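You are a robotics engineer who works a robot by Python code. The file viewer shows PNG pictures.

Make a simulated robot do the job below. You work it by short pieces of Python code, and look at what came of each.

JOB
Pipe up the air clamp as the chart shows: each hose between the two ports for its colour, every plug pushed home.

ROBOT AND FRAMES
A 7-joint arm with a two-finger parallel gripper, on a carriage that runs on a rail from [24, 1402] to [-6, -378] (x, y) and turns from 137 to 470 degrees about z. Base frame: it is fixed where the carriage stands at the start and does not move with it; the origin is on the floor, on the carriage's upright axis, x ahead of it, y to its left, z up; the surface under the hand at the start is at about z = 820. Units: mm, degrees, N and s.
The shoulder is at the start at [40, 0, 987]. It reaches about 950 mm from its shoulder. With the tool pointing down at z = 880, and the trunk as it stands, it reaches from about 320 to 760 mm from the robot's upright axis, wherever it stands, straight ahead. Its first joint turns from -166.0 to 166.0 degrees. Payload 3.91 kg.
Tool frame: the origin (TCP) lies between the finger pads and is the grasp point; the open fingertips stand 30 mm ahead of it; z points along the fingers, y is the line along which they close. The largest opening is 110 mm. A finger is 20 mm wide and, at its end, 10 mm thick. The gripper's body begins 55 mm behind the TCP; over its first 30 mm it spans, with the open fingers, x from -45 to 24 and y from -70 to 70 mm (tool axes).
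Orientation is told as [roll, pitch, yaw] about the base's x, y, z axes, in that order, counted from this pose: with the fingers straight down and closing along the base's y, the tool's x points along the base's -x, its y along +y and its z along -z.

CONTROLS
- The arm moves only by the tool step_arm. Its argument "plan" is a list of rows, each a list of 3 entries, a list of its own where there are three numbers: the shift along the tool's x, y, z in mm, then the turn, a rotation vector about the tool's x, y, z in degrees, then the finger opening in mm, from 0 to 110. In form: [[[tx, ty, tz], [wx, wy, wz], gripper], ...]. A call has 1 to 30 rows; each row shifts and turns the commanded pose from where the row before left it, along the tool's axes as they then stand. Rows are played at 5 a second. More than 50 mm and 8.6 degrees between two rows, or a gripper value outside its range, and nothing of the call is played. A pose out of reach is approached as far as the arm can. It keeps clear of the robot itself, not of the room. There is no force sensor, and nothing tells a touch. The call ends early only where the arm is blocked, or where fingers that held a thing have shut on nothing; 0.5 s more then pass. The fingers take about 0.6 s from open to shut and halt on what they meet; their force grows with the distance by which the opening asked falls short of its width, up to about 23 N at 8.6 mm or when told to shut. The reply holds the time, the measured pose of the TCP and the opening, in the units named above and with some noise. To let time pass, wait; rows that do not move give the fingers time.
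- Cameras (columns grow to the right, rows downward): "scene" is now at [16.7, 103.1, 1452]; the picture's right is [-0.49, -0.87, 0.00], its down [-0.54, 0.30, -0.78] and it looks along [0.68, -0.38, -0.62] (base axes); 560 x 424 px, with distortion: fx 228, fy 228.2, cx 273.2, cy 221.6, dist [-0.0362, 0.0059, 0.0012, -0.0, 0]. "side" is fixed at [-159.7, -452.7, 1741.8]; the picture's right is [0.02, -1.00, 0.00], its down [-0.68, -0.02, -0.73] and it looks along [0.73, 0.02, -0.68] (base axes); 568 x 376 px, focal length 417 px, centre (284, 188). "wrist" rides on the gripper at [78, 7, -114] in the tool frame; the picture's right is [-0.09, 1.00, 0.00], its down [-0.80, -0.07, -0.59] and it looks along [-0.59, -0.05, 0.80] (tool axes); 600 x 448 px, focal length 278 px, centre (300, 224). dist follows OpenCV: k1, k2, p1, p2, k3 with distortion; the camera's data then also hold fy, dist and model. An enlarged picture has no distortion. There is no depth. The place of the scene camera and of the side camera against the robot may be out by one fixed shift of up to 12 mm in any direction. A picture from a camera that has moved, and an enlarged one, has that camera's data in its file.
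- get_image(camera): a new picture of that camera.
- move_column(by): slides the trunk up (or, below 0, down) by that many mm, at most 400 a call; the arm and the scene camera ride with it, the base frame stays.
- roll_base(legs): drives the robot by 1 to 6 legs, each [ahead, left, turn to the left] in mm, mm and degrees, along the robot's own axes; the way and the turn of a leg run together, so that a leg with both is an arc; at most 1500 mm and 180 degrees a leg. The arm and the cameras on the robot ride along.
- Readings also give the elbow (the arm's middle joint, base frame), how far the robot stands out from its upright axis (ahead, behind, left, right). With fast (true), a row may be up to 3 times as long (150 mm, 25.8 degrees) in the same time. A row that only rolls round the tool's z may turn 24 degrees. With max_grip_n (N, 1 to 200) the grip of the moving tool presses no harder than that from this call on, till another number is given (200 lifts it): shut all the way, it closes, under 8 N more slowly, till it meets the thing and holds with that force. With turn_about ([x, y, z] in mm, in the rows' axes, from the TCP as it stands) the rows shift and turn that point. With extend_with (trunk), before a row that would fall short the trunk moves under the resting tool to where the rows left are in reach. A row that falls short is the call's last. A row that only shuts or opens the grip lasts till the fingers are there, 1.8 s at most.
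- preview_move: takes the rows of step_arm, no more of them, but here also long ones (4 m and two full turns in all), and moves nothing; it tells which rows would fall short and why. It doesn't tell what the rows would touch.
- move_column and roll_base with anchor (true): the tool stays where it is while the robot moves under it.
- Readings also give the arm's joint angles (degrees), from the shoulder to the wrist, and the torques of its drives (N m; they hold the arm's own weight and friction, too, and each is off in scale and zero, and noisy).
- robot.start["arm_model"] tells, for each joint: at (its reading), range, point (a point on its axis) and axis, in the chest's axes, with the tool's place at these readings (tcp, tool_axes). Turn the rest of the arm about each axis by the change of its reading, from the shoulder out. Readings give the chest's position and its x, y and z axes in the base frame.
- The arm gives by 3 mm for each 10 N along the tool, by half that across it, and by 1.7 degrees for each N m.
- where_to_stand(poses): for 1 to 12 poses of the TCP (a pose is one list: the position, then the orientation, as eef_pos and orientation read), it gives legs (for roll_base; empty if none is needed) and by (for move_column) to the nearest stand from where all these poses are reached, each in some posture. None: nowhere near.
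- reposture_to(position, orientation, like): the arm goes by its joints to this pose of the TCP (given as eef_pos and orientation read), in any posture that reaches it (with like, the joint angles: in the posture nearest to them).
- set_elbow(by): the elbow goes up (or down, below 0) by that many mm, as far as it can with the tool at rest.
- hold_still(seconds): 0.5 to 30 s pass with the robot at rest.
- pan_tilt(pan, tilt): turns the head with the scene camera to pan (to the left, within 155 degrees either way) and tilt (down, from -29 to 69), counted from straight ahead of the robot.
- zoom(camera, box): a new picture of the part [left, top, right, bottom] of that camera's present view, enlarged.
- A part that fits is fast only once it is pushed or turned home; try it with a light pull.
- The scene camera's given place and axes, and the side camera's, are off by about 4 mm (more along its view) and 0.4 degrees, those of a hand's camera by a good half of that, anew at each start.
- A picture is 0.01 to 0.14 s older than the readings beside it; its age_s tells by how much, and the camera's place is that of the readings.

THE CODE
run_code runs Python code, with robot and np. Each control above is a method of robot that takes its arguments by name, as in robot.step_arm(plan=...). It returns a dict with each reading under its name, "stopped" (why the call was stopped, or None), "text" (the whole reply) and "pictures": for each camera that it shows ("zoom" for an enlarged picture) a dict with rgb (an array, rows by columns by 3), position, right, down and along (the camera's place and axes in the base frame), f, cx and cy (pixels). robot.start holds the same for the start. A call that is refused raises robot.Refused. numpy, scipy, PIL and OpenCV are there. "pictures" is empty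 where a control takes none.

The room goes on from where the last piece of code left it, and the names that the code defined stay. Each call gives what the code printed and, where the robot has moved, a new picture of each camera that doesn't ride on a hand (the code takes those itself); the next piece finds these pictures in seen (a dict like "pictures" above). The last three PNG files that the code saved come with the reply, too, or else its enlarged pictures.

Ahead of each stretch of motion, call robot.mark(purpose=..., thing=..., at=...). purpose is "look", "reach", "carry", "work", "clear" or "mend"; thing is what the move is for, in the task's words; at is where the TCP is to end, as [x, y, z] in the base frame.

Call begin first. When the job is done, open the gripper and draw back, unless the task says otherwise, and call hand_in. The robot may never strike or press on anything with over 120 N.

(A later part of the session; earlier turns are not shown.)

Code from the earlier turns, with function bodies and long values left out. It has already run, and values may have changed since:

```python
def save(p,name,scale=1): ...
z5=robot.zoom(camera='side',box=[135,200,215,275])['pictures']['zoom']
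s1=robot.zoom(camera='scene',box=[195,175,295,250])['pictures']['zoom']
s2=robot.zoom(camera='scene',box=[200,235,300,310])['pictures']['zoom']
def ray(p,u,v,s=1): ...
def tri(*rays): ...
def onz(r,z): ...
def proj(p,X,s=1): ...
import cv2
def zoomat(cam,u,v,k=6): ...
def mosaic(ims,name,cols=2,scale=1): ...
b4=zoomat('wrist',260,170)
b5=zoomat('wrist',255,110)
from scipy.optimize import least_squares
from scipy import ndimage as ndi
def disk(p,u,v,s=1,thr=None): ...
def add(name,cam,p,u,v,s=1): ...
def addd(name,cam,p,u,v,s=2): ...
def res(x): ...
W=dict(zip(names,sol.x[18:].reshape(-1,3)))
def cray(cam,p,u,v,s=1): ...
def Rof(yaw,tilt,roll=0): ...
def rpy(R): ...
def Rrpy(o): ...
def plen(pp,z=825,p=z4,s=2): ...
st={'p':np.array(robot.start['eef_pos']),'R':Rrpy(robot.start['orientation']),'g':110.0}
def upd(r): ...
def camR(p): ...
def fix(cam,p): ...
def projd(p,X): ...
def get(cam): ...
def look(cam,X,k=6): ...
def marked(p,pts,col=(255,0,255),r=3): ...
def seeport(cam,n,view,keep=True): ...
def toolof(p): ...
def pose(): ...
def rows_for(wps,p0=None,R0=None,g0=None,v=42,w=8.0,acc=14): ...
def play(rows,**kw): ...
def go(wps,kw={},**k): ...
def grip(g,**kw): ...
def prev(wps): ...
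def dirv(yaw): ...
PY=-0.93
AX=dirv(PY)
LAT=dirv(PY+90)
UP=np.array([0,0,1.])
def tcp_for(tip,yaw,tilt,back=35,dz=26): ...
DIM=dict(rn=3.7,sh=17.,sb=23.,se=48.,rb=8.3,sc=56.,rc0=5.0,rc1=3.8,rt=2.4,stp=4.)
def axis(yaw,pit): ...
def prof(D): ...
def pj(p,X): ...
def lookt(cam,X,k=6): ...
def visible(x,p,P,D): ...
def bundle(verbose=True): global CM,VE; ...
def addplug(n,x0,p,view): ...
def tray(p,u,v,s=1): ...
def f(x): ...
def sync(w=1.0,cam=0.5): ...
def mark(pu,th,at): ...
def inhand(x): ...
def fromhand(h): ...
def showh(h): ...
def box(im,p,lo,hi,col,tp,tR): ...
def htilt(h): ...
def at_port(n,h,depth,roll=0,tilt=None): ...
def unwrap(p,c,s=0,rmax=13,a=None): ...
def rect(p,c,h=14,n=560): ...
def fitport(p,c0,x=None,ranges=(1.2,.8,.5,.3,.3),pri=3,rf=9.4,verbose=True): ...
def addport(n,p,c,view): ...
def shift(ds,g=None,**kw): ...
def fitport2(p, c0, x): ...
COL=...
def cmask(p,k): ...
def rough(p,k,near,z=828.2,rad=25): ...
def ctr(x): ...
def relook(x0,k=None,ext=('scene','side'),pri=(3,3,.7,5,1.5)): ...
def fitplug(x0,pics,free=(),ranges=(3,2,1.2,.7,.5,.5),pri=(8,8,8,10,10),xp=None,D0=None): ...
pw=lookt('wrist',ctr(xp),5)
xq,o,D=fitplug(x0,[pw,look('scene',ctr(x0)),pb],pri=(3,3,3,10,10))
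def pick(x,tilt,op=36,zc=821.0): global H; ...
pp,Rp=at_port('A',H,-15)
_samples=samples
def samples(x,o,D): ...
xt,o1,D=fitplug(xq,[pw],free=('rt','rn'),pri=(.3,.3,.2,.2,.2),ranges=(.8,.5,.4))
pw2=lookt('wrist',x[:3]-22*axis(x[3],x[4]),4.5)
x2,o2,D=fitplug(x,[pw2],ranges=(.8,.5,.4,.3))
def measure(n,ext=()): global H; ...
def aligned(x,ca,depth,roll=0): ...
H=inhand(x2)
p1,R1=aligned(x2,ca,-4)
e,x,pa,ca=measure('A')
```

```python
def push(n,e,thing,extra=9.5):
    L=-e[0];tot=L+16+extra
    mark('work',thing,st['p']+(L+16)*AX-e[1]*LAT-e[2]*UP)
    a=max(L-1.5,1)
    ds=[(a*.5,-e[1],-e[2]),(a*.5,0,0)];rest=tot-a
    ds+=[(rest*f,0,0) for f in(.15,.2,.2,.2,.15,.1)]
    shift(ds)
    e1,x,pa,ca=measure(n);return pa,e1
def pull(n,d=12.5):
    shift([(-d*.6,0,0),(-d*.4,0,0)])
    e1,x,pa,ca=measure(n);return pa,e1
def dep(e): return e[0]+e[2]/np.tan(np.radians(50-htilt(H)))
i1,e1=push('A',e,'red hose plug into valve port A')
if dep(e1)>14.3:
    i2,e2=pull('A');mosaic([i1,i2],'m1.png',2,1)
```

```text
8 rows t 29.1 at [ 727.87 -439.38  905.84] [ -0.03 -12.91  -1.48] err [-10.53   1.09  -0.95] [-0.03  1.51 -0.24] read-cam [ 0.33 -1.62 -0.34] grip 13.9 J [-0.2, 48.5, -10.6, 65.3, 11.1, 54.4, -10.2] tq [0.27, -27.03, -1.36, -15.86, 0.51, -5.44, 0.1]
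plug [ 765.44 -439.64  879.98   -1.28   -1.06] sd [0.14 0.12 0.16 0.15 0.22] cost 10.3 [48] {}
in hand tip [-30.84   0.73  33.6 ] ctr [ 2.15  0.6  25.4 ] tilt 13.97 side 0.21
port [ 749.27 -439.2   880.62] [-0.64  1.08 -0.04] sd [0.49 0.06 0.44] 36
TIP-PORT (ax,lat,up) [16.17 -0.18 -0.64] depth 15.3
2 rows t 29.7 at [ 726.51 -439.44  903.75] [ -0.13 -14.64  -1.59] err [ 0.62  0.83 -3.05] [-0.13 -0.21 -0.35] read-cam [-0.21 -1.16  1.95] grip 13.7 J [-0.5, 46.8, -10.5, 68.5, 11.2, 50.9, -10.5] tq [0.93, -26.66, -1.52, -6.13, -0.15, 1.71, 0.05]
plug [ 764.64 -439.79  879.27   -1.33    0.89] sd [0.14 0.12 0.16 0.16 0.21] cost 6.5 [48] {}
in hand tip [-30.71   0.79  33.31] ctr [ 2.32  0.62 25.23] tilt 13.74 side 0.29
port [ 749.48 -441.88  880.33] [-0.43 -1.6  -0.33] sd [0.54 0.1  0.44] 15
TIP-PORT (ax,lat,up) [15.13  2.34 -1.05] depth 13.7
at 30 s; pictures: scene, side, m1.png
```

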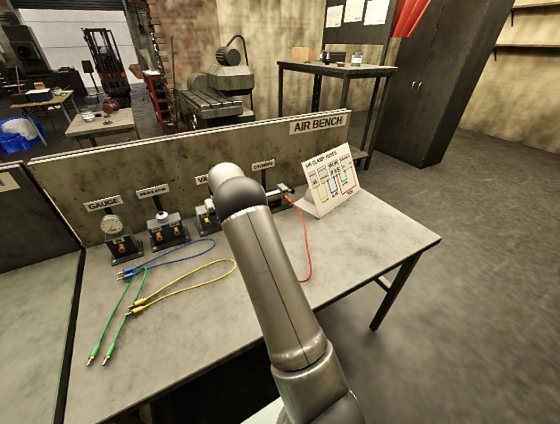

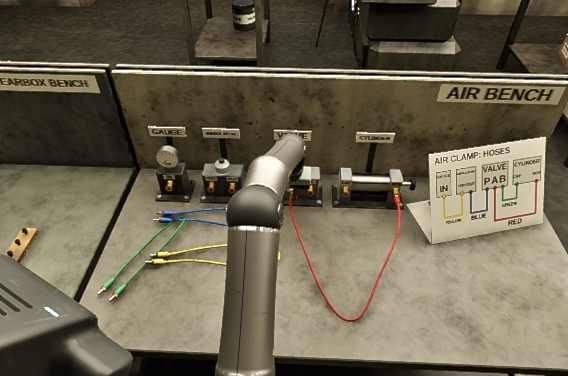

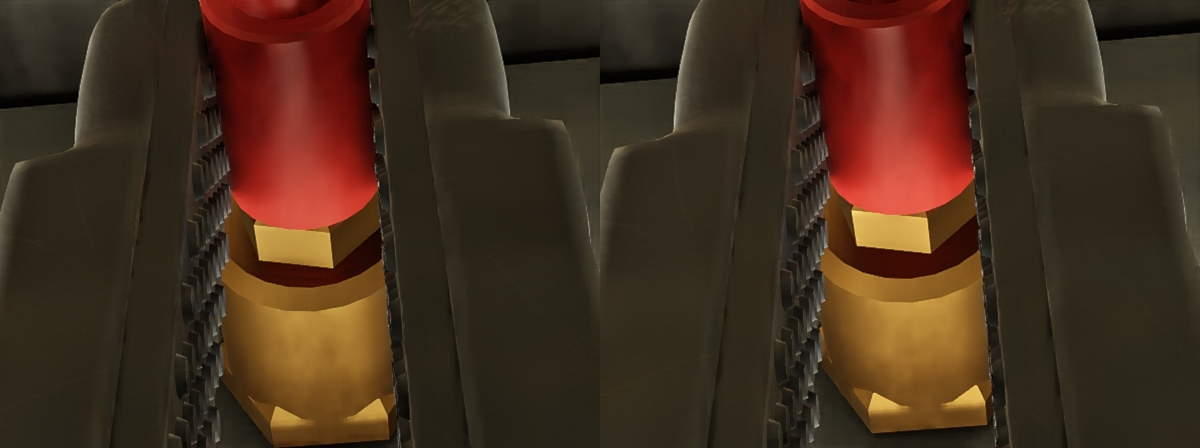

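```python
from scipy.interpolate import CubicSpline
def trace(k,pics,P0):
    Fs=[]
    for p in pics:
        hsv=cv2.cvtColor(p['rgb'],cv2.COLOR_RGB2HSV).astype(int);m=COL[k](hsv[...,0],hsv[...,1],hsv[...,2])
        s=p['f']/((P0.mean(0)-p['position'])@p['along'])
        Fs.append(ndi.gaussian_filter((ndi.distance_transform_edt(~m)-ndi.distance_transform_edt(m))/s+3.2,1))
    n=len(P0);t=np.linspace(0,n-1,n*6);L0=np.linalg.norm(np.diff(P0,axis=0),axis=1)
    def f(x):
        P=x.reshape(-1,3);Q=CubicSpline(np.arange(n),P)(t);r=[(P-P0).ravel()/15]
        for p,F in zip(pics,Fs):
            uv=pj(p,Q);e=ndi.map_coordinates(F,uv[:,::-1].T,order=1,mode='nearest');ins=(uv.min(1)>0)&(uv[:,0]<F.shape[1])&(uv[:,1]<F.shape[0]);r.append(np.sqrt(np.log1p(e**2/4))*2*ins)
        return np.concatenate(r)
    return least_squares(f,P0.ravel()).x.reshape(-1,3)
B4=fix('wrist',b4);Z5=fix('side',z5);S1=fix('scene',s1);Sn=look('scene',[640,-90,830],5)
pp_=[(415,5,824),(375,115,824),(330,225,824),(290,282,824),(262,312,828),(225,324,834),(180,305,840),(168,255,842),(185,175,840),(222,85,834),(252,5,828)]
G=trace('g',[B4,Z5,S1,Sn],np.array([onz(ray(B4,u,v),z) for u,v,z in pp_]));print(G)
Bl=trace('b',[B4,Z5,S1,Sn],np.array([onz(ray(B4,u,v),z) for u,v,z in [(288,284,833),(230,293,830),(170,303,827),(90,309,824),(10,307,824)]]));print(Bl)
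X={}
outs=[]
for n,k,near,pics in [('bN','b',[665,-70,834],[B4,Z5,S1]),('bF','b',[699,-70,829],[B4,Z5,S1]),('yF','y',[541,-94,829],[fix('wrist',b5),Z5,fix('scene',s2)]),('yN','y',[515,-88,832],[fix('wrist',b5),Z5,fix('scene',s2)])]:
    x0=rough(pics[0],k,near,z=near[2]);x0[4]=4;x0[2]+=2.4
    X[n],o,D=fitplug(x0,pics,pri=(5,5,5,10,10),D0=dict(DIM,nip=0));print(n,ctr(X[n]));outs+=o[:1]
mosaic([marked(p,list(G)+list(Bl)) for p in (B4,Z5,S1,Sn)],'m1.png',2,1);mosaic(outs,'m2.png',4,.6)
```

```text
[[ 572.94  -29.46  824.32]
 [ 621.65  -55.65  824.3 ]
 [ 636.35  -64.48  824.24]
 [ 673.22  -89.88  825.58]
 [ 684.27 -120.09  836.1 ]
 [ 666.27 -129.99  841.54]
 [ 663.74 -129.52  841.88]
 [ 653.38 -127.85  842.21]
 [ 626.66 -115.86  838.01]
 [ 602.89 -101.09  830.49]
 [ 579.    -86.61  824.34]]
[[ 672.7   -86.16  831.73]
 [ 674.77  -97.03  830.61]
 [ 677.93 -137.56  830.3 ]
 [ 676.78 -165.61  829.86]
 [ 675.13 -189.09  828.36]]
plug [668.16 -36.5  834.85  93.59   2.79] sd [0.36 0.08 0.44 0.59 0.72] cost 46.6 [62, 74, 62] {}
bN [670.29 -70.39 833.19]
plug [702.83 -37.56 827.22  87.61  -4.78] sd [0.45 0.17 0.51 0.78 0.92] cost 47.5 [62, 78, 62] {}
bF [701.42 -71.42 830.05]
plug [539.91 -59.9  831.28 100.13   2.62] sd [0.24 0.08 0.45 0.38 0.66] cost 48.9 [62, 76, 61] {}
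yF [545.88 -93.34 829.72]
plug [513.2  -53.86 837.42 100.94  10.36] sd [0.17 0.09 0.39 0.27 0.57] cost 50.6 [62, 70, 61] {}
yN [519.55 -86.7  831.3 ]
at 30 s; pictures: m1.png, m2.png
```

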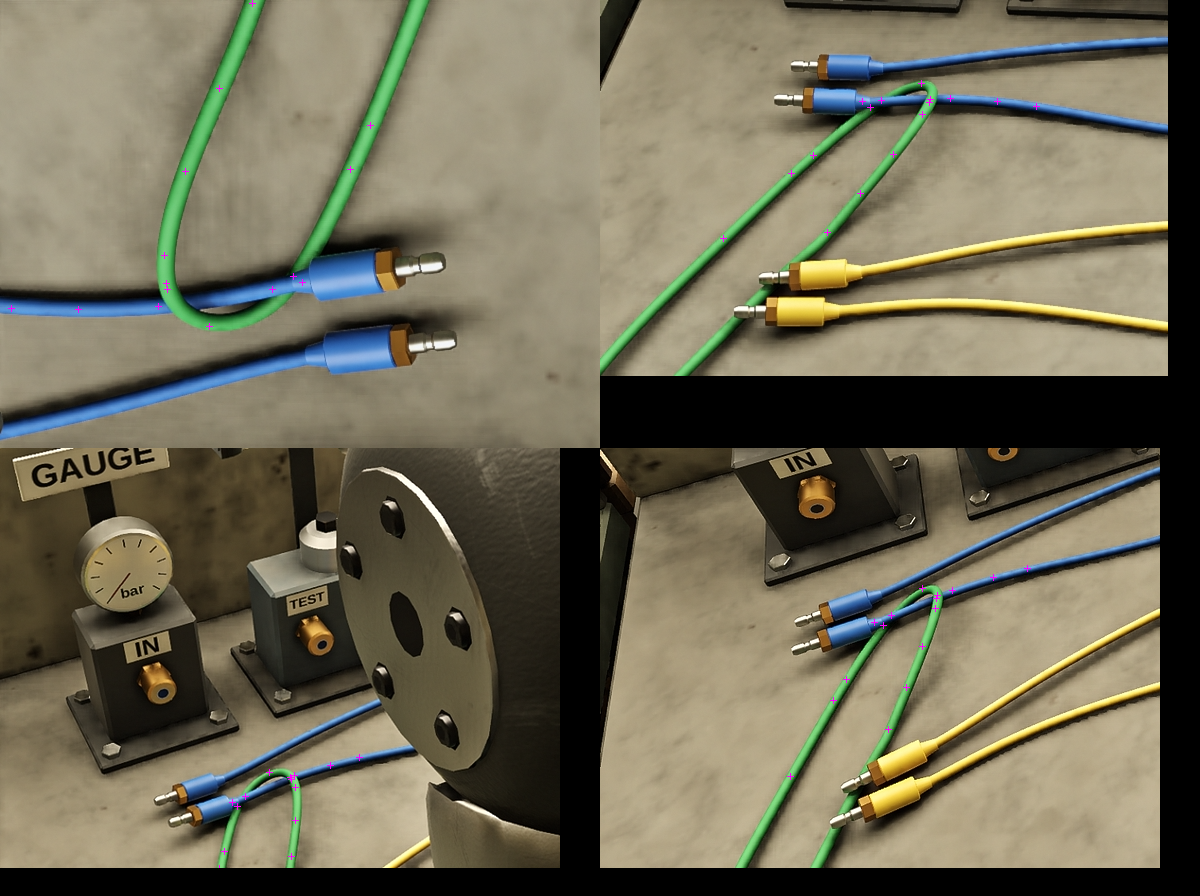

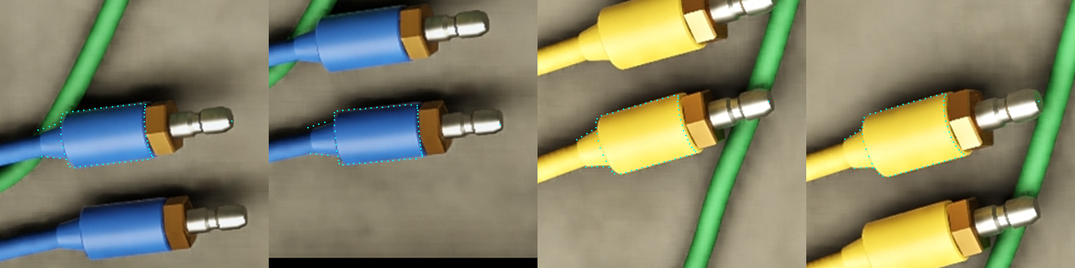

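```python
def release(n,thing,op=38):
    mark('clear',thing,st['p']-50*st['R'][:,2]);grip(op);sync()
    pa=lookt('wrist',W[n]-12*AX,5);x0=np.r_[W[n]+15.5*AX,PY,0]
    x,o,D=fitplug(x0,[pa],pri=(1,1,1,1,1),ranges=(2.5,1.5,1,.6,.4,.3),D0=dict(DIM,nip=0))
    ca,oa=fitport2(pa,x[:3]-15.5*AX,x);e=x[:3]-ca;print('released: tip-port',np.array([e@AX,e@LAT,e[2]]),'depth',dep([e@AX,0,e[2]]))
    return pa
rel=release('A','red hose plug in valve port A')
hp=np.array([677.2,-157,830])
pg,Rg=tcp_for(hp,88,16,back=0,dz=25)
mark('reach','blue hose, to free it from the green loop',pg)
go([(st['p']-55*st['R'][:,2]-12*AX,st['R'],36),(np.array([655,-290,955]),Rof(55,16),28),(pg-40*Rg[:,2],Rg,24)])
mosaic([look('wrist',[675,-115,833],3),look('scene',[675,-115,833]),look('side',[675,-115,833]),rel],'m1.png',2,1)
```

```text
1 rows t 30.3 at [ 724.39 -440.79  905.04] [  0.02 -14.42  -1.56] err [-1.5  -0.52 -1.75] [ 0.02 -0.   -0.32] read-cam [-1.19  0.89 -0.74] grip 37.7 J [-0.3, 46.6, -10.4, 68.9, 11.4, 51.2, -10.7] tq [-0.18, -24.64, -1.5, -8.69, -0.02, -0.16, 0.05]
plug [ 765.62 -440.48  880.06   -1.05    1.27] sd [0.15 0.06 0.14 0.08 0.19] cost 10.8 [80] {}
port [ 750.46 -440.29  879.51] [ 0.34 -0.06 -0.55] sd [0.31 0.03 0.25] 76
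released: tip-port [15.16  0.06  0.55] depth 15.912389094128526
16 rows t 34.0 at [ 675.12 -173.18  893.63] [  0.16 -16.01  88.09] err [-1.45  1.72  1.14] [ 0.16 -0.01  0.09] read-cam [-0.42 -0.32 -0.63] grip 25.7 J [-4.8, 50.2, 15.5, 65.2, 4.0, 61.4, -75.7] tq [0.11, -25.72, 1.78, -7.8, 0.41, -0.1, 0.04]
at 34 s; pictures: scene, side, m1.png
```

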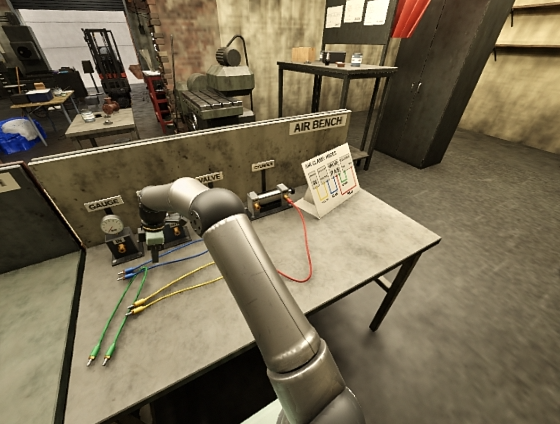

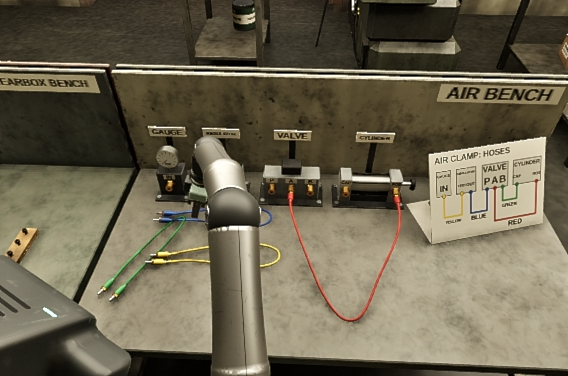

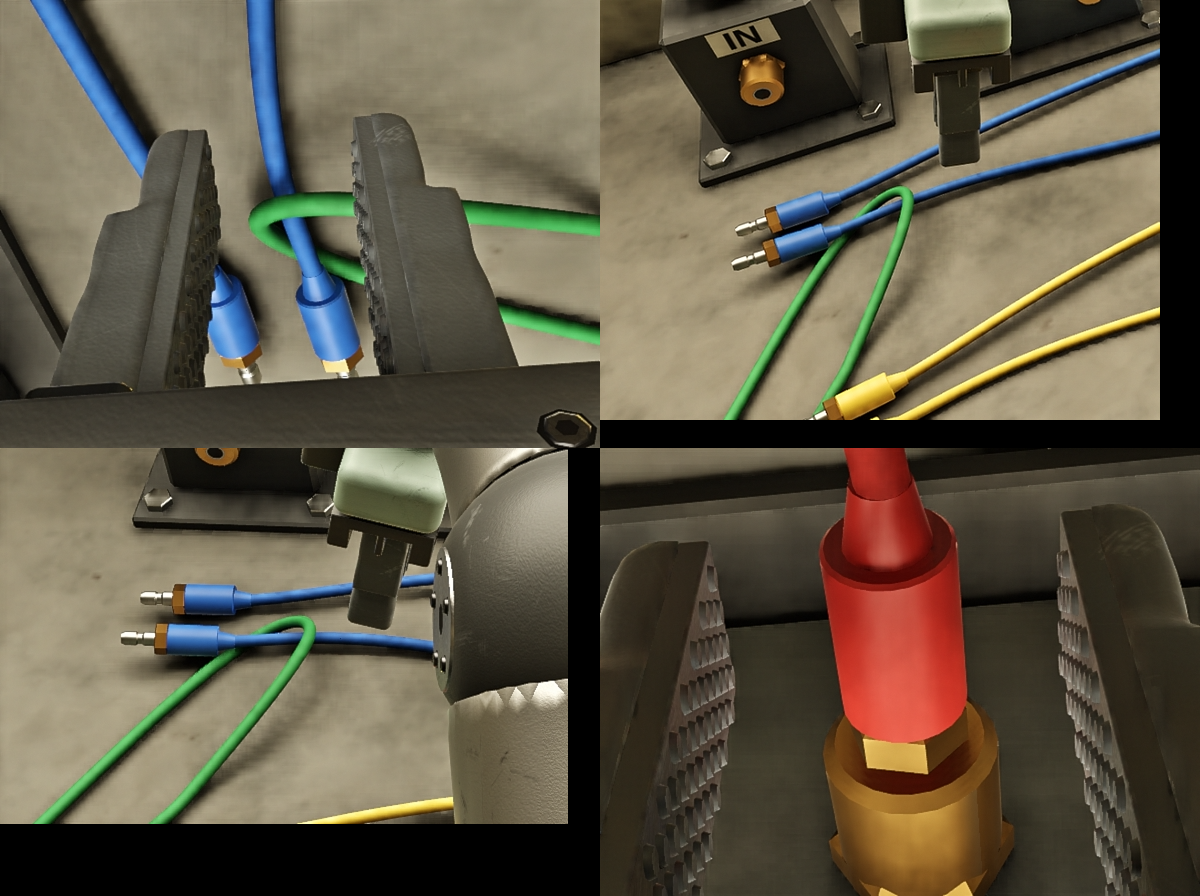

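```python
pics=[look('wrist',[675,-150,830],3),look('scene',[675,-135,833]),look('side',[675,-115,833])]
Bl2=trace('b',pics,np.array([[677.9,-140,830],[677.2,-157,830],[676.3,-174,829]]));print(Bl2)
hp=Bl2[1].copy();hp[1]=-157;sync(cam=.7)
pg,Rg=tcp_for(hp,88,16,back=0,dz=max(25,30.3-(hp[2]-821-2.8)/.96))
go([(pg,Rg,24)],v=25,acc=12);grip(0,max_grip_n=12)
mark('work','blue hose, drawn out of the green loop',pg+[-18,-115,0])
p1,R1=tcp_for(hp+[-6,2,14],88,25,back=0,dz=25);p2,R2=tcp_for(hp+[-16,-22,14],86,25,back=0,dz=25)
go([(p1,R1,0),(p2,R2,0)],v=16,acc=10,w=5)
def views(c,k=3): mosaic([look('wrist',c,k),look('scene',c),look('side',c)],'m1.png',2,1)
views([665,-115,833])
```

```text
[[ 679.04 -140.04  829.39]
 [ 678.96 -157.37  828.6 ]
 [ 677.47 -174.01  828.53]]
4 rows t 35.2 at [ 679.53 -164.9   852.96] [  0.11 -16.02  87.92] err [ 0.81 -0.93  0.04] [ 0.11 -0.02 -0.08] read-cam [ 1.57 -1.3   0.54] grip 25.7 J [-5.7, 54.0, 15.3, 64.7, 3.5, 57.9, -75.8] tq [0.51, -26.61, 1.99, -7.61, 0.29, -0.11, -0.05]
1 rows t 36.3 at [ 680.23 -164.73  854.02] [  0.02 -16.    88.02] err [ 1.52 -0.76  1.1 ] [0.02 0.   0.02] read-cam [-0.03 -0.27 -1.02] grip 5.5 J [-5.7, 54.0, 15.3, 64.7, 3.5, 58.0, -75.7] tq [-0.1, -26.36, 1.86, -7.69, 0.25, -0.01, -0.02]
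5 rows t 37.7 at [ 662.57 -190.67  865.97] [ -0.2  -25.07  86.04] err [ 0.35 -1.13  0.71] [-0.2  -0.07  0.04] read-cam [ 0.63 -0.23 -0.67] grip 5.5 J [3.4, 49.5, 21.4, 75.2, 10.2, 51.5, -82.3] tq [0.14, -24.61, 2.93, -8.25, 0.36, 0.05, 0.0]
at 38 s; pictures: scene, side, m1.png
```

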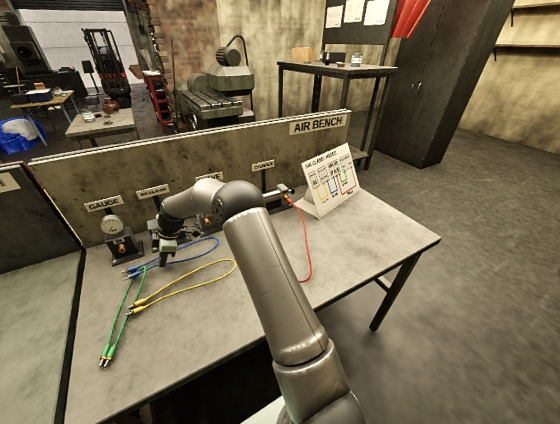

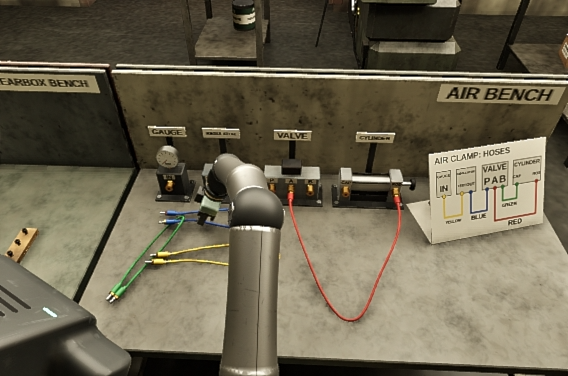

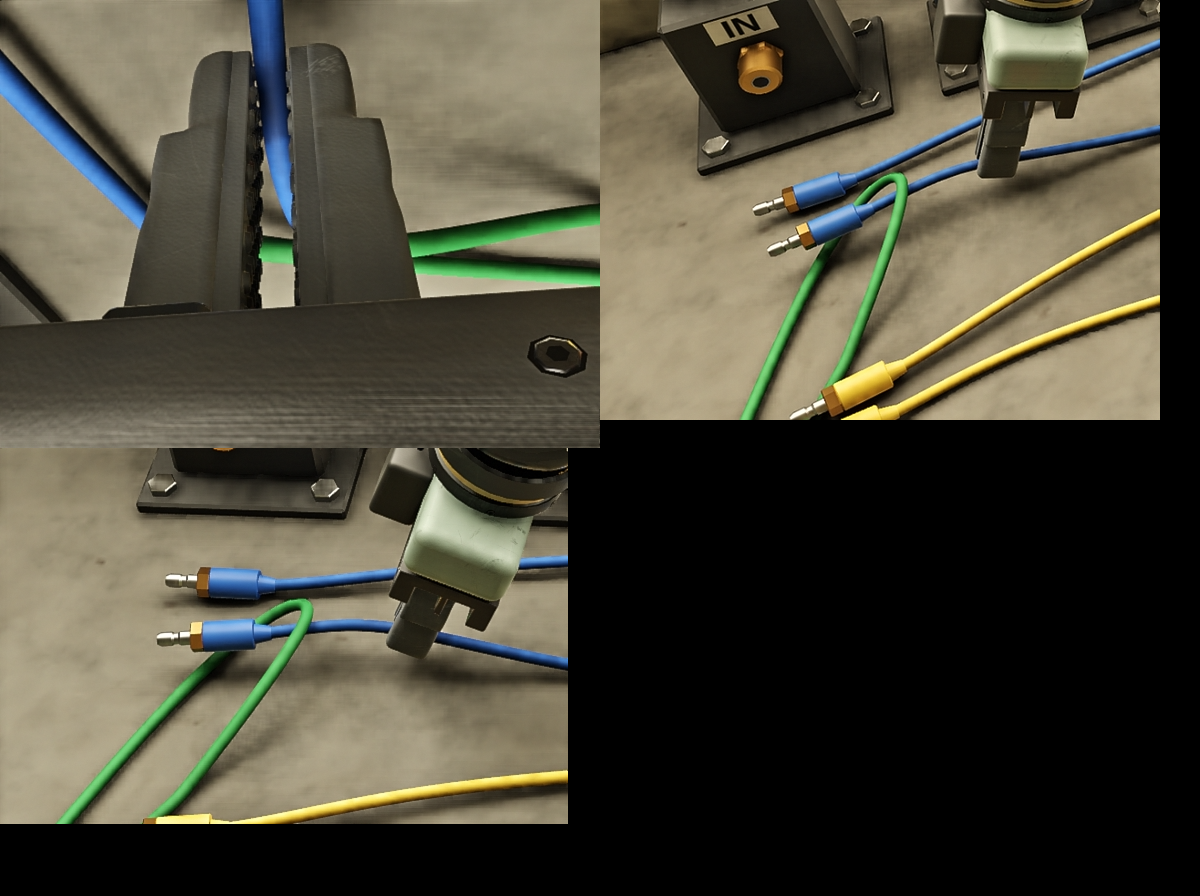

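```python
p1,R1=tcp_for(hp+[-19,-32,3],86,18,back=0,dz=25);p2,R2=tcp_for(hp+[-22,-58,1],86,16,back=0,dz=25)
go([(p1,R1,0),(p2,R2,0)],v=14,acc=10,w=5)
views([660,-125,833])
```

```text
5 rows t 39.7 at [ 659.33 -222.6   855.59] [  0.14 -15.93  85.82] err [ 2.86 -0.72  1.95] [ 0.14  0.07 -0.18] read-cam [-0.83 -0.5  -1.99] grip 5.5 J [0.4, 48.5, 16.0, 75.7, 4.4, 53.3, -78.8] tq [0.0, -24.17, 1.52, -7.93, 0.17, 0.07, 0.01]
at 40 s; pictures: scene, side, m1.png
```

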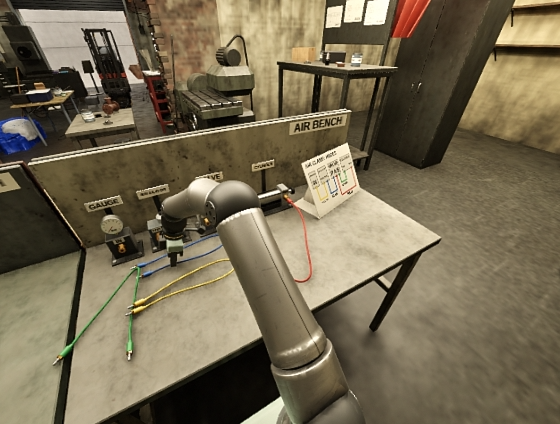

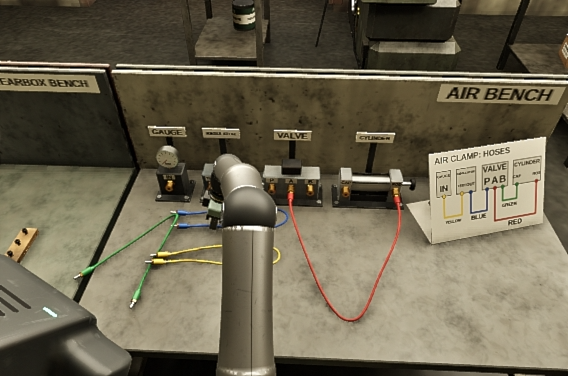

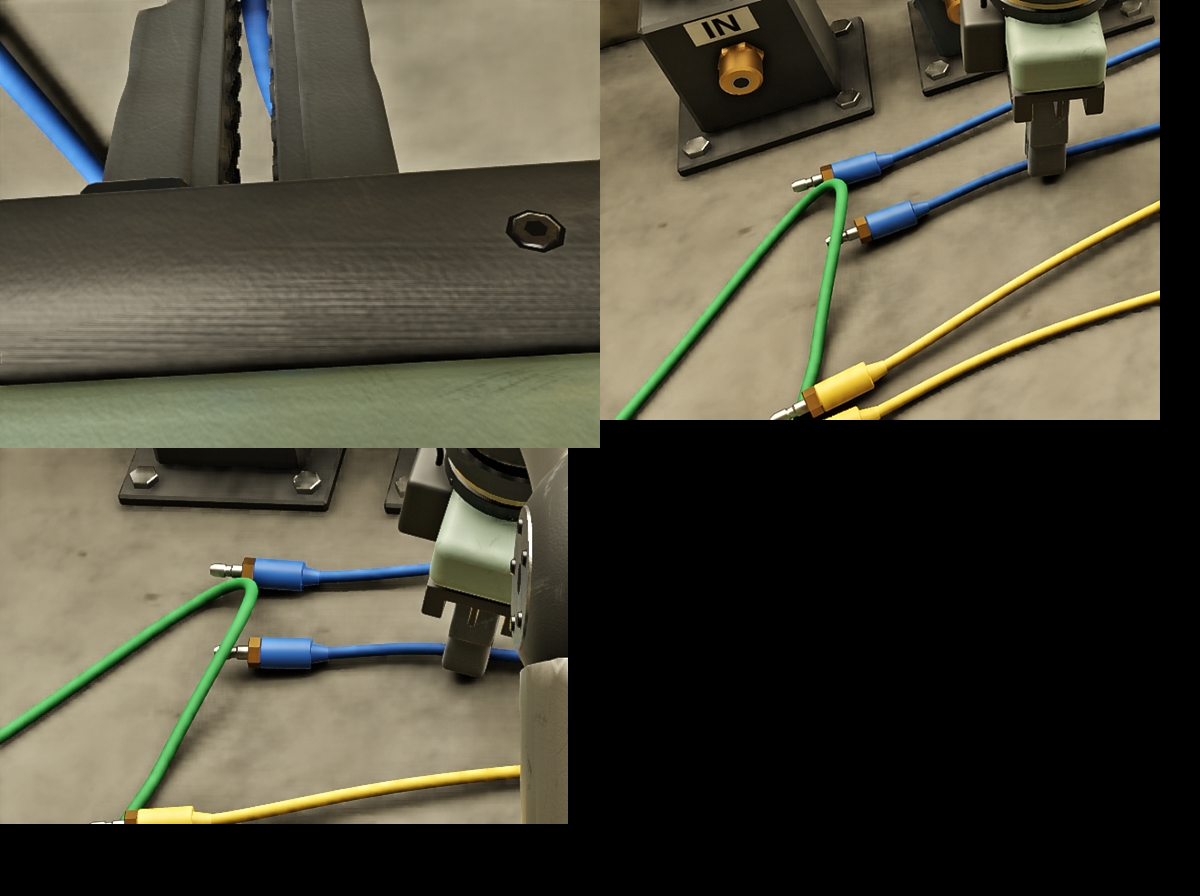

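```python
go([(st['p']+[-2,-30,0],st['R'],0)],v=20,acc=14)
c=np.array([675,-145,829]);pa=look('scene',c);pb=look('side',c)
g1=look('scene',[520,30,829],3);g2=look('side',[520,30,829],3.5)
mosaic([pa,pb,g1,g2],'m1.png',2,1)
def locate(k,near,z=828.5):
    pa=look('scene',near);pb=look('side',near);x0=rough(pa,k,np.array(near,float),z)
    x,o,D=fitplug(x0,[pa,pb],pri=(5,5,1.5,10,5),D0=dict(DIM,nip=0));print('ctr',ctr(x));mosaic(o,'m2.png',2,.7);return x
xp=locate('b',[650,-160,828])
```

```text
3 rows t 40.7 at [ 656.88 -252.09  853.2 ] [  0.12 -15.99  85.88] err [ 2.4  -0.22 -0.43] [ 0.12  0.01 -0.12] read-cam [-1.48 -0.51  0.5 ] grip 5.5 J [3.5, 47.7, 16.3, 77.5, 4.5, 53.1, -81.5] tq [-0.35, -24.77, 1.74, -7.18, 0.17, -0.06, 0.06]
plug [ 649.28 -123.84  831.62   91.2     2.31] sd [0.67 0.15 0.71 0.68 0.72] cost 19.2 [71, 74] {}
ctr [ 650.   -157.8   830.25]
at 41 s; pictures: scene, side, m1.png, m2.png
```

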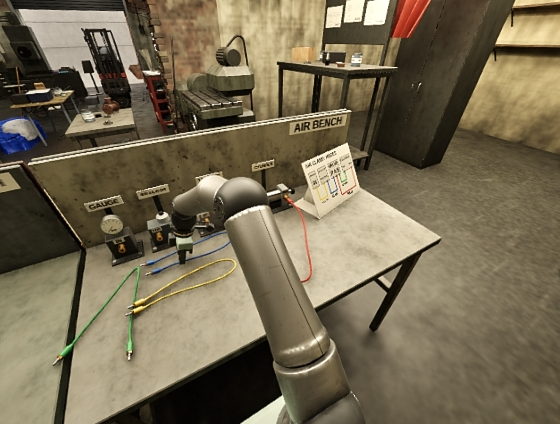

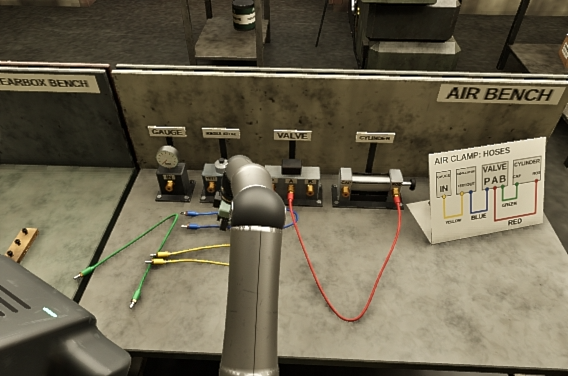

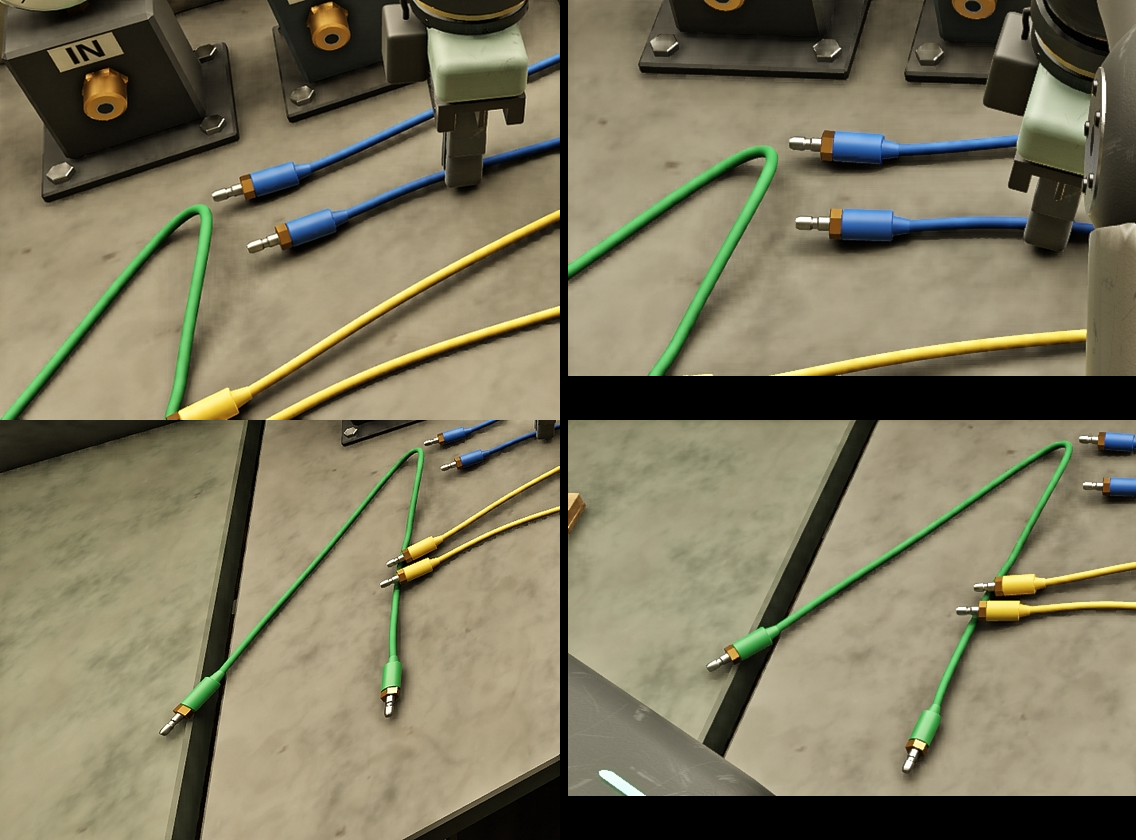

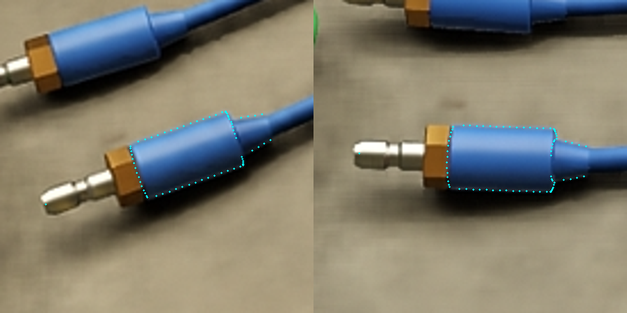

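```python
c=onz(ray(get('side'),87,271),828);print(c)
pa=look('scene',c);pb=look('side',c);x0=rough(pa,'g',c)
xp,o,D=fitplug(x0,[pa,pb],pri=(8,8,5,10,8),D0=dict(DIM,nip=0));print(ctr(xp))
xr=locate('g',onz(ray(get('side'),137,294),828))
Gs=np.array([onz(ray(g2,u-568,v-420),z) for u,v,z in [(790,622,826),(880,560,824),(970,498,828),(1030,458,840),(1062,443,850),(1066,462,850),(1040,505,842),(1010,558,826),(975,625,824),(940,700,826)]])
print(tri(ray(g1,419,450-420),ray(g2,1066-568,444-420)))
mosaic(o,'m1.png',2,1)
pg,Rg=tcp_for(ctr(xp),xp[3],16,back=0,dz=26)
prev([(pg,Rg,30),(np.array([440,130,1080]),Rof(110,16),0),(np.array([520,-150,1100]),Rof(20,16),0)])
```

```text
[487.17  95.23 828.  ]
plug [460.66 118.63 829.81 134.87   1.09] sd [1.26 0.96 1.68 0.88 0.92] cost 14.3 [62, 62] {}
[484.64  94.54 829.17]
plug [386.55 -59.72 840.68 184.88  23.2 ] sd [0.56 0.41 0.92 0.47 0.71] cost 29.4 [47, 49] {}
ctr [417.68 -57.06 827.29]
(array([ 682.89, -104.25,  844.12]), [1.6, 1.6])
every row is in reach
at 41 s; pictures: scene, side, m2.png, m1.png
```

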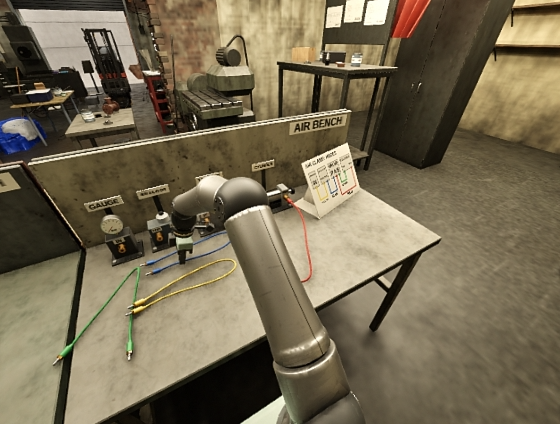

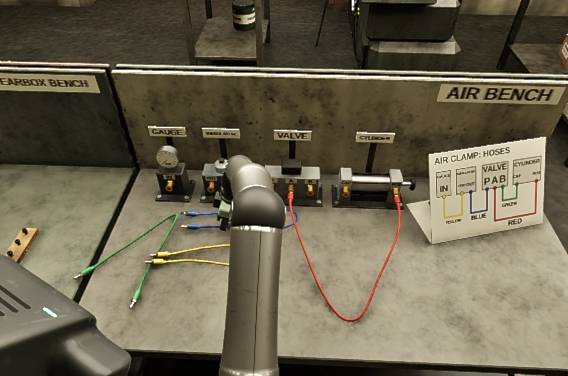

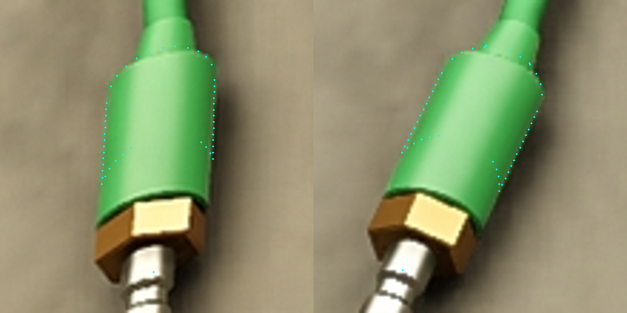

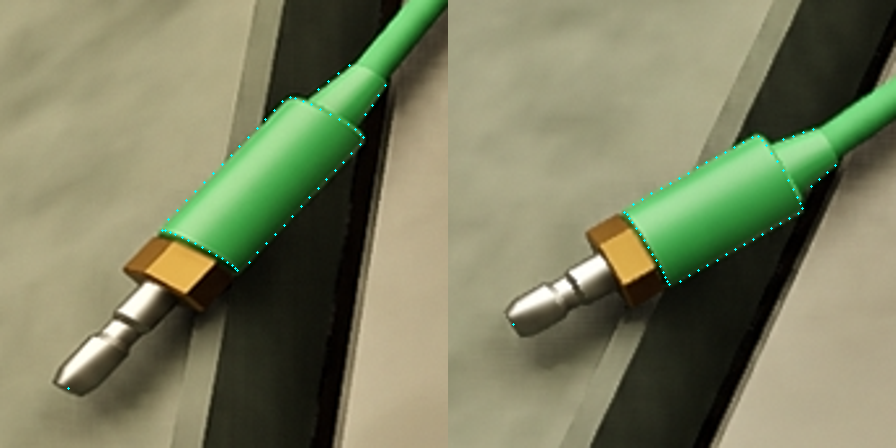

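```python
mark('clear','blue hose',st['p']-45*st['R'][:,2]);grip(22,max_grip_n=200);sync()
mark('reach','green hose plug',pg)
go([(st['p']+[-5,0,50],st['R'],24),(np.array([570,-50,945]),Rof(115,16),34),(pg-45*Rg[:,2],Rg,38)])
def relook(x0,pri=(3,3,1,5,4)):
    c=ctr(x0);pw=lookt('wrist',c,5)
    x,o,D=fitplug(x0,[pw],pri=pri,ranges=(3,2,1.5,1,.7),D0=dict(DIM,nip=0))
    x,o,D=fitplug(x,[pw],xp=x0,pri=pri,ranges=(.8,.5,.4));print('ctr',ctr(x))
    mosaic(o+[get('wrist')],'m1.png',2,1);return x
xq=relook(xp)
```

```text
1 rows t 41.2 at [ 656.8  -252.1   853.29] [  0.1  -15.99  85.88] err [ 2.32 -0.23 -0.34] [ 0.1   0.01 -0.12] read-cam [-1.5  -0.6   0.51] grip 21.6 J [3.5, 47.7, 16.3, 77.5, 4.5, 53.1, -81.5] tq [0.01, -24.53, 1.98, -7.25, 0.29, 0.02, -0.02]
14 rows t 44.5 at [495.76  79.71 897.64] [ -0.09 -15.84 134.89] err [-2.68 -0.96  0.22] [-0.09  0.16  0.02] read-cam [ 1.24 -0.21  0.96] grip 36.2 J [-25.4, 50.9, 27.3, 66.6, -5.5, 66.4, -89.5] tq [-0.43, -24.78, 3.34, -7.95, 0.32, 0.01, 0.03]
plug [461.8  118.4  828.72 135.43   1.21] sd [0.12 0.13 0.2  0.1  0.24] cost 12.4 [76] {}
plug [461.72 118.42 828.71 135.49   1.32] sd [0.13 0.14 0.19 0.07 0.15] cost 10.8 [95] {}
ctr [485.96  94.59 827.92]
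at 44 s; pictures: scene, side, m1.png
```

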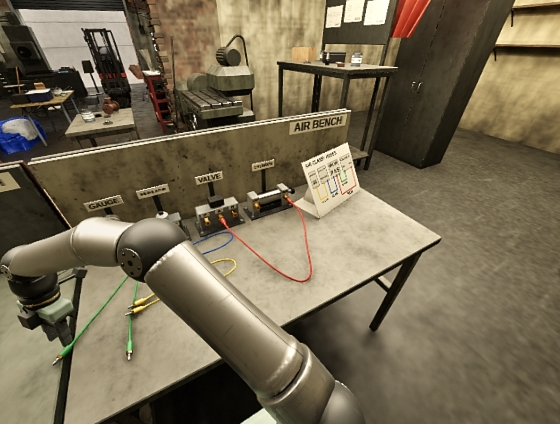

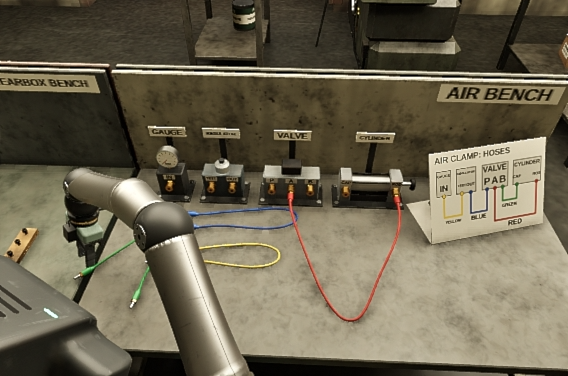

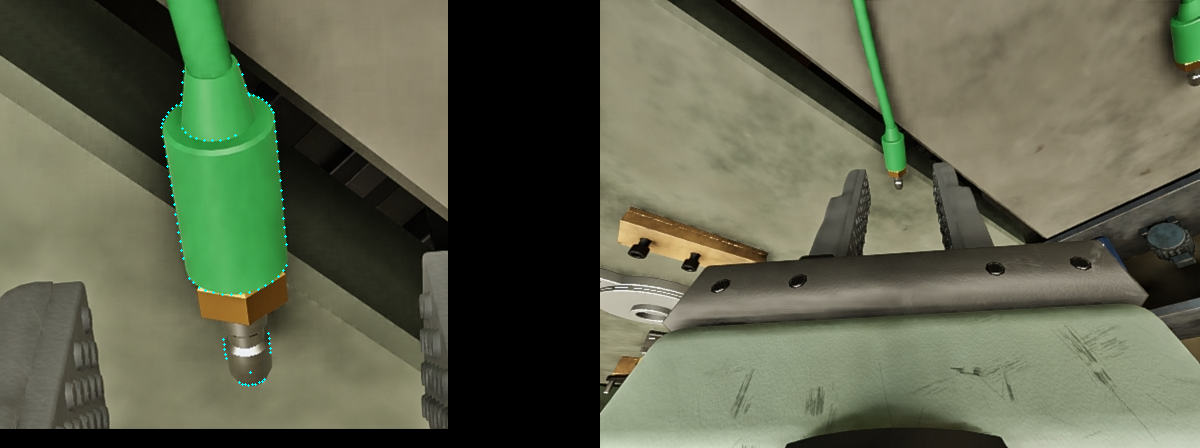

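```python
import io,contextlib
def fithand(h,rng=(-2,0,2)):
    global H
    t=np.radians(htilt(h));a=np.array([-np.cos(t),0.005,np.sin(t)]);c=h[0]-34*h[1];c[1]=.55
    x=fromhand((c+34*a,a));pw=lookt('wrist',x[:3]-24*axis(x[3],x[4]),4.5);best=None
    for d in rng:
        x=fromhand((c+(34+d)*a,a));buf=io.StringIO()
        with contextlib.redirect_stdout(buf): x2,o,D=fitplug(x,[pw],pri=(1,1,.5,1,1),ranges=(1,.8,.6,.4,.3))
        cost=float(buf.getvalue().split('cost')[1].split()[0]);n=int(buf.getvalue().split('cost')[1].split('[')[1].split(']')[0])
        if best is None or cost/n<best[0]: best=(cost/n,x2,o,buf.getvalue())
    print(best[3]);H=inhand(best[1]);showh(H);mosaic(best[2],'m0.png',1,1);return best[1]
def pick(x,tilt,op=36,zc=821.0):
    sync(cam=.8)
    c=ctr(x);dz=30.3-(c[2]-zc-10*np.sin(np.radians(tilt)))/np.cos(np.radians(tilt));dz=max(dz,23)
    pg,Rg=tcp_for(c,x[3],tilt,back=-.5,dz=dz)
    go([(pg,Rg,op)],v=25,acc=12);r=grip(0)
    fithand((Rg.T@(x[:3]-pg),Rg.T@axis(x[3],x[4])))
    assert 12<r['gripper_width']<17
pick(xq,16)
mark('carry','green hose plug to cylinder CAP port',at_port('CAP',H,-12)[0])
go([(st['p']+[-8,20,45],st['R'],0),(np.array([450,140,1030]),Rof(120,16),0)],v=32)
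mosaic([look('scene',[520,0,870],2.5),look('side',[520,0,870],2.5)],'m1.png',2,1)
```

```text
4 rows t 45.7 at [491.73  92.48 852.84] [ -0.07 -15.89 135.35] err [ 1.02  2.56 -0.04] [-0.07  0.11 -0.13] read-cam [-0.73 -1.18  0.16] grip 36.2 J [-26.7, 54.6, 26.9, 67.0, -6.5, 62.3, -89.5] tq [0.38, -25.46, 3.44, -7.04, 0.3, -0.04, -0.02]
1 rows t 46.2 at [492.1   92.03 853.21] [ -0.03 -16.26 135.26] err [1.39 2.11 0.33] [-0.03 -0.26 -0.23] read-cam [-1.1  -0.73 -0.21] grip 13.7 J [-26.5, 54.8, 27.0, 66.9, -6.3, 62.4, -89.6] tq [-0.28, -25.89, 3.28, -6.87, 0.19, 0.03, 0.04]
plug [462.97 120.18 828.99 135.09   1.49] sd [0.12 0.13 0.13 0.06 0.13] cost 5.3 [63] {}

in hand tip [-32.1    0.53  34.59] ctr [ 0.78  0.63 25.93] tilt 14.77 side -0.17
9 rows t 48.5 at [ 452.1   143.15 1030.66] [  0.2  -16.03 120.02] err [2.1  3.15 0.66] [ 0.2  -0.03  0.02] read-cam [ 1.   -2.05 -0.36] grip 13.7 J [-34.4, 44.7, 25.8, 55.0, -3.0, 77.3, -67.4] tq [-0.17, -24.28, 2.77, -8.71, 0.31, 0.06, 0.0]
at 49 s; pictures: scene, side, m0.png, m1.png
```

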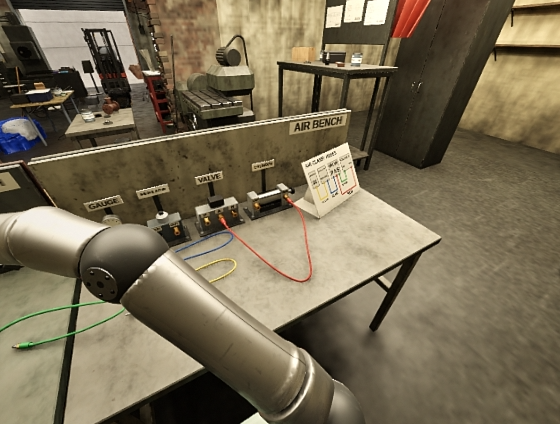

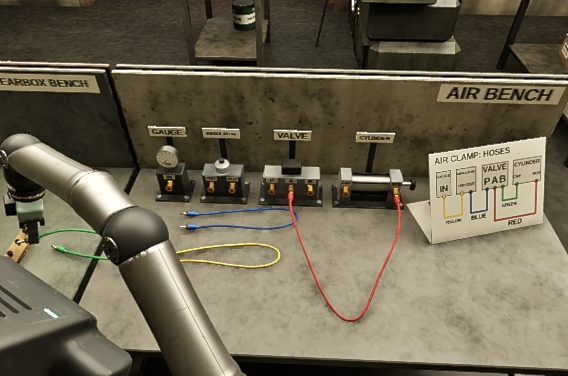

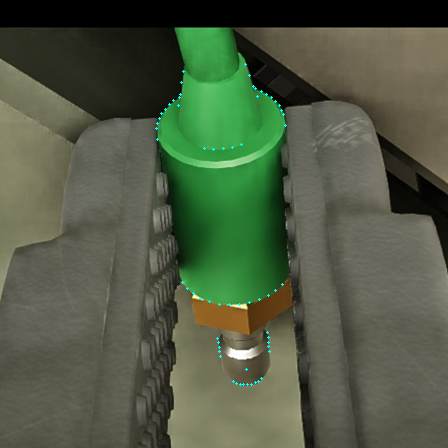

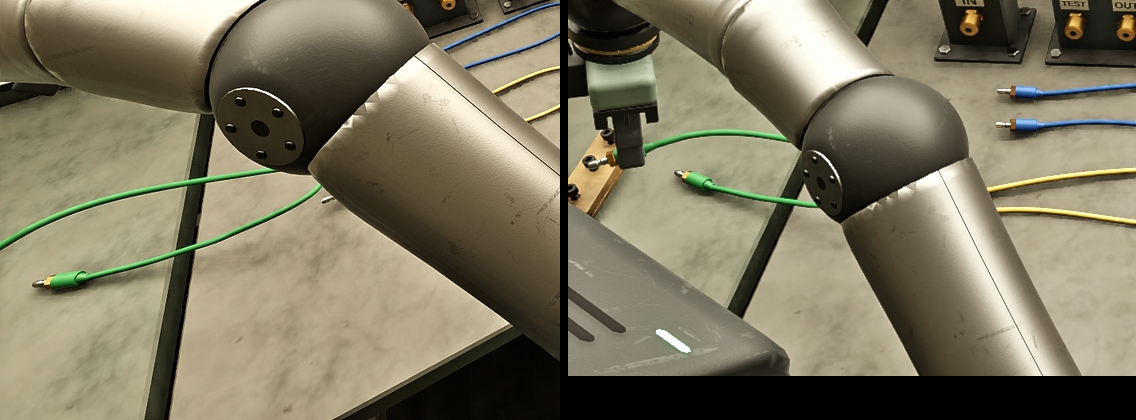

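```python
go([(np.array([465,125,1120]),Rof(112,16),0),(np.array([520,20,1200]),Rof(80,16),0)],v=28,w=5.5,acc=10)
g1=look('scene',[520,0,1000],1.8);g2=look('side',[520,0,1000],2)
mosaic([g1,g2,get('wrist')],'m1.png',2,1)
```

```text
12 rows t 53.7 at [ 522.26   21.04 1200.89] [  0.15 -16.09  79.99] err [2.26 1.04 0.89] [ 0.15 -0.09 -0.01] read-cam [ 0.84 -0.34 -1.69] grip 13.7 J [-27.8, 34.8, 18.2, 43.0, -0.3, 91.1, -38.7] tq [-0.08, -21.46, 1.29, -8.3, 0.17, -0.11, -0.03]
at 54 s; pictures: scene, side, m1.png
```

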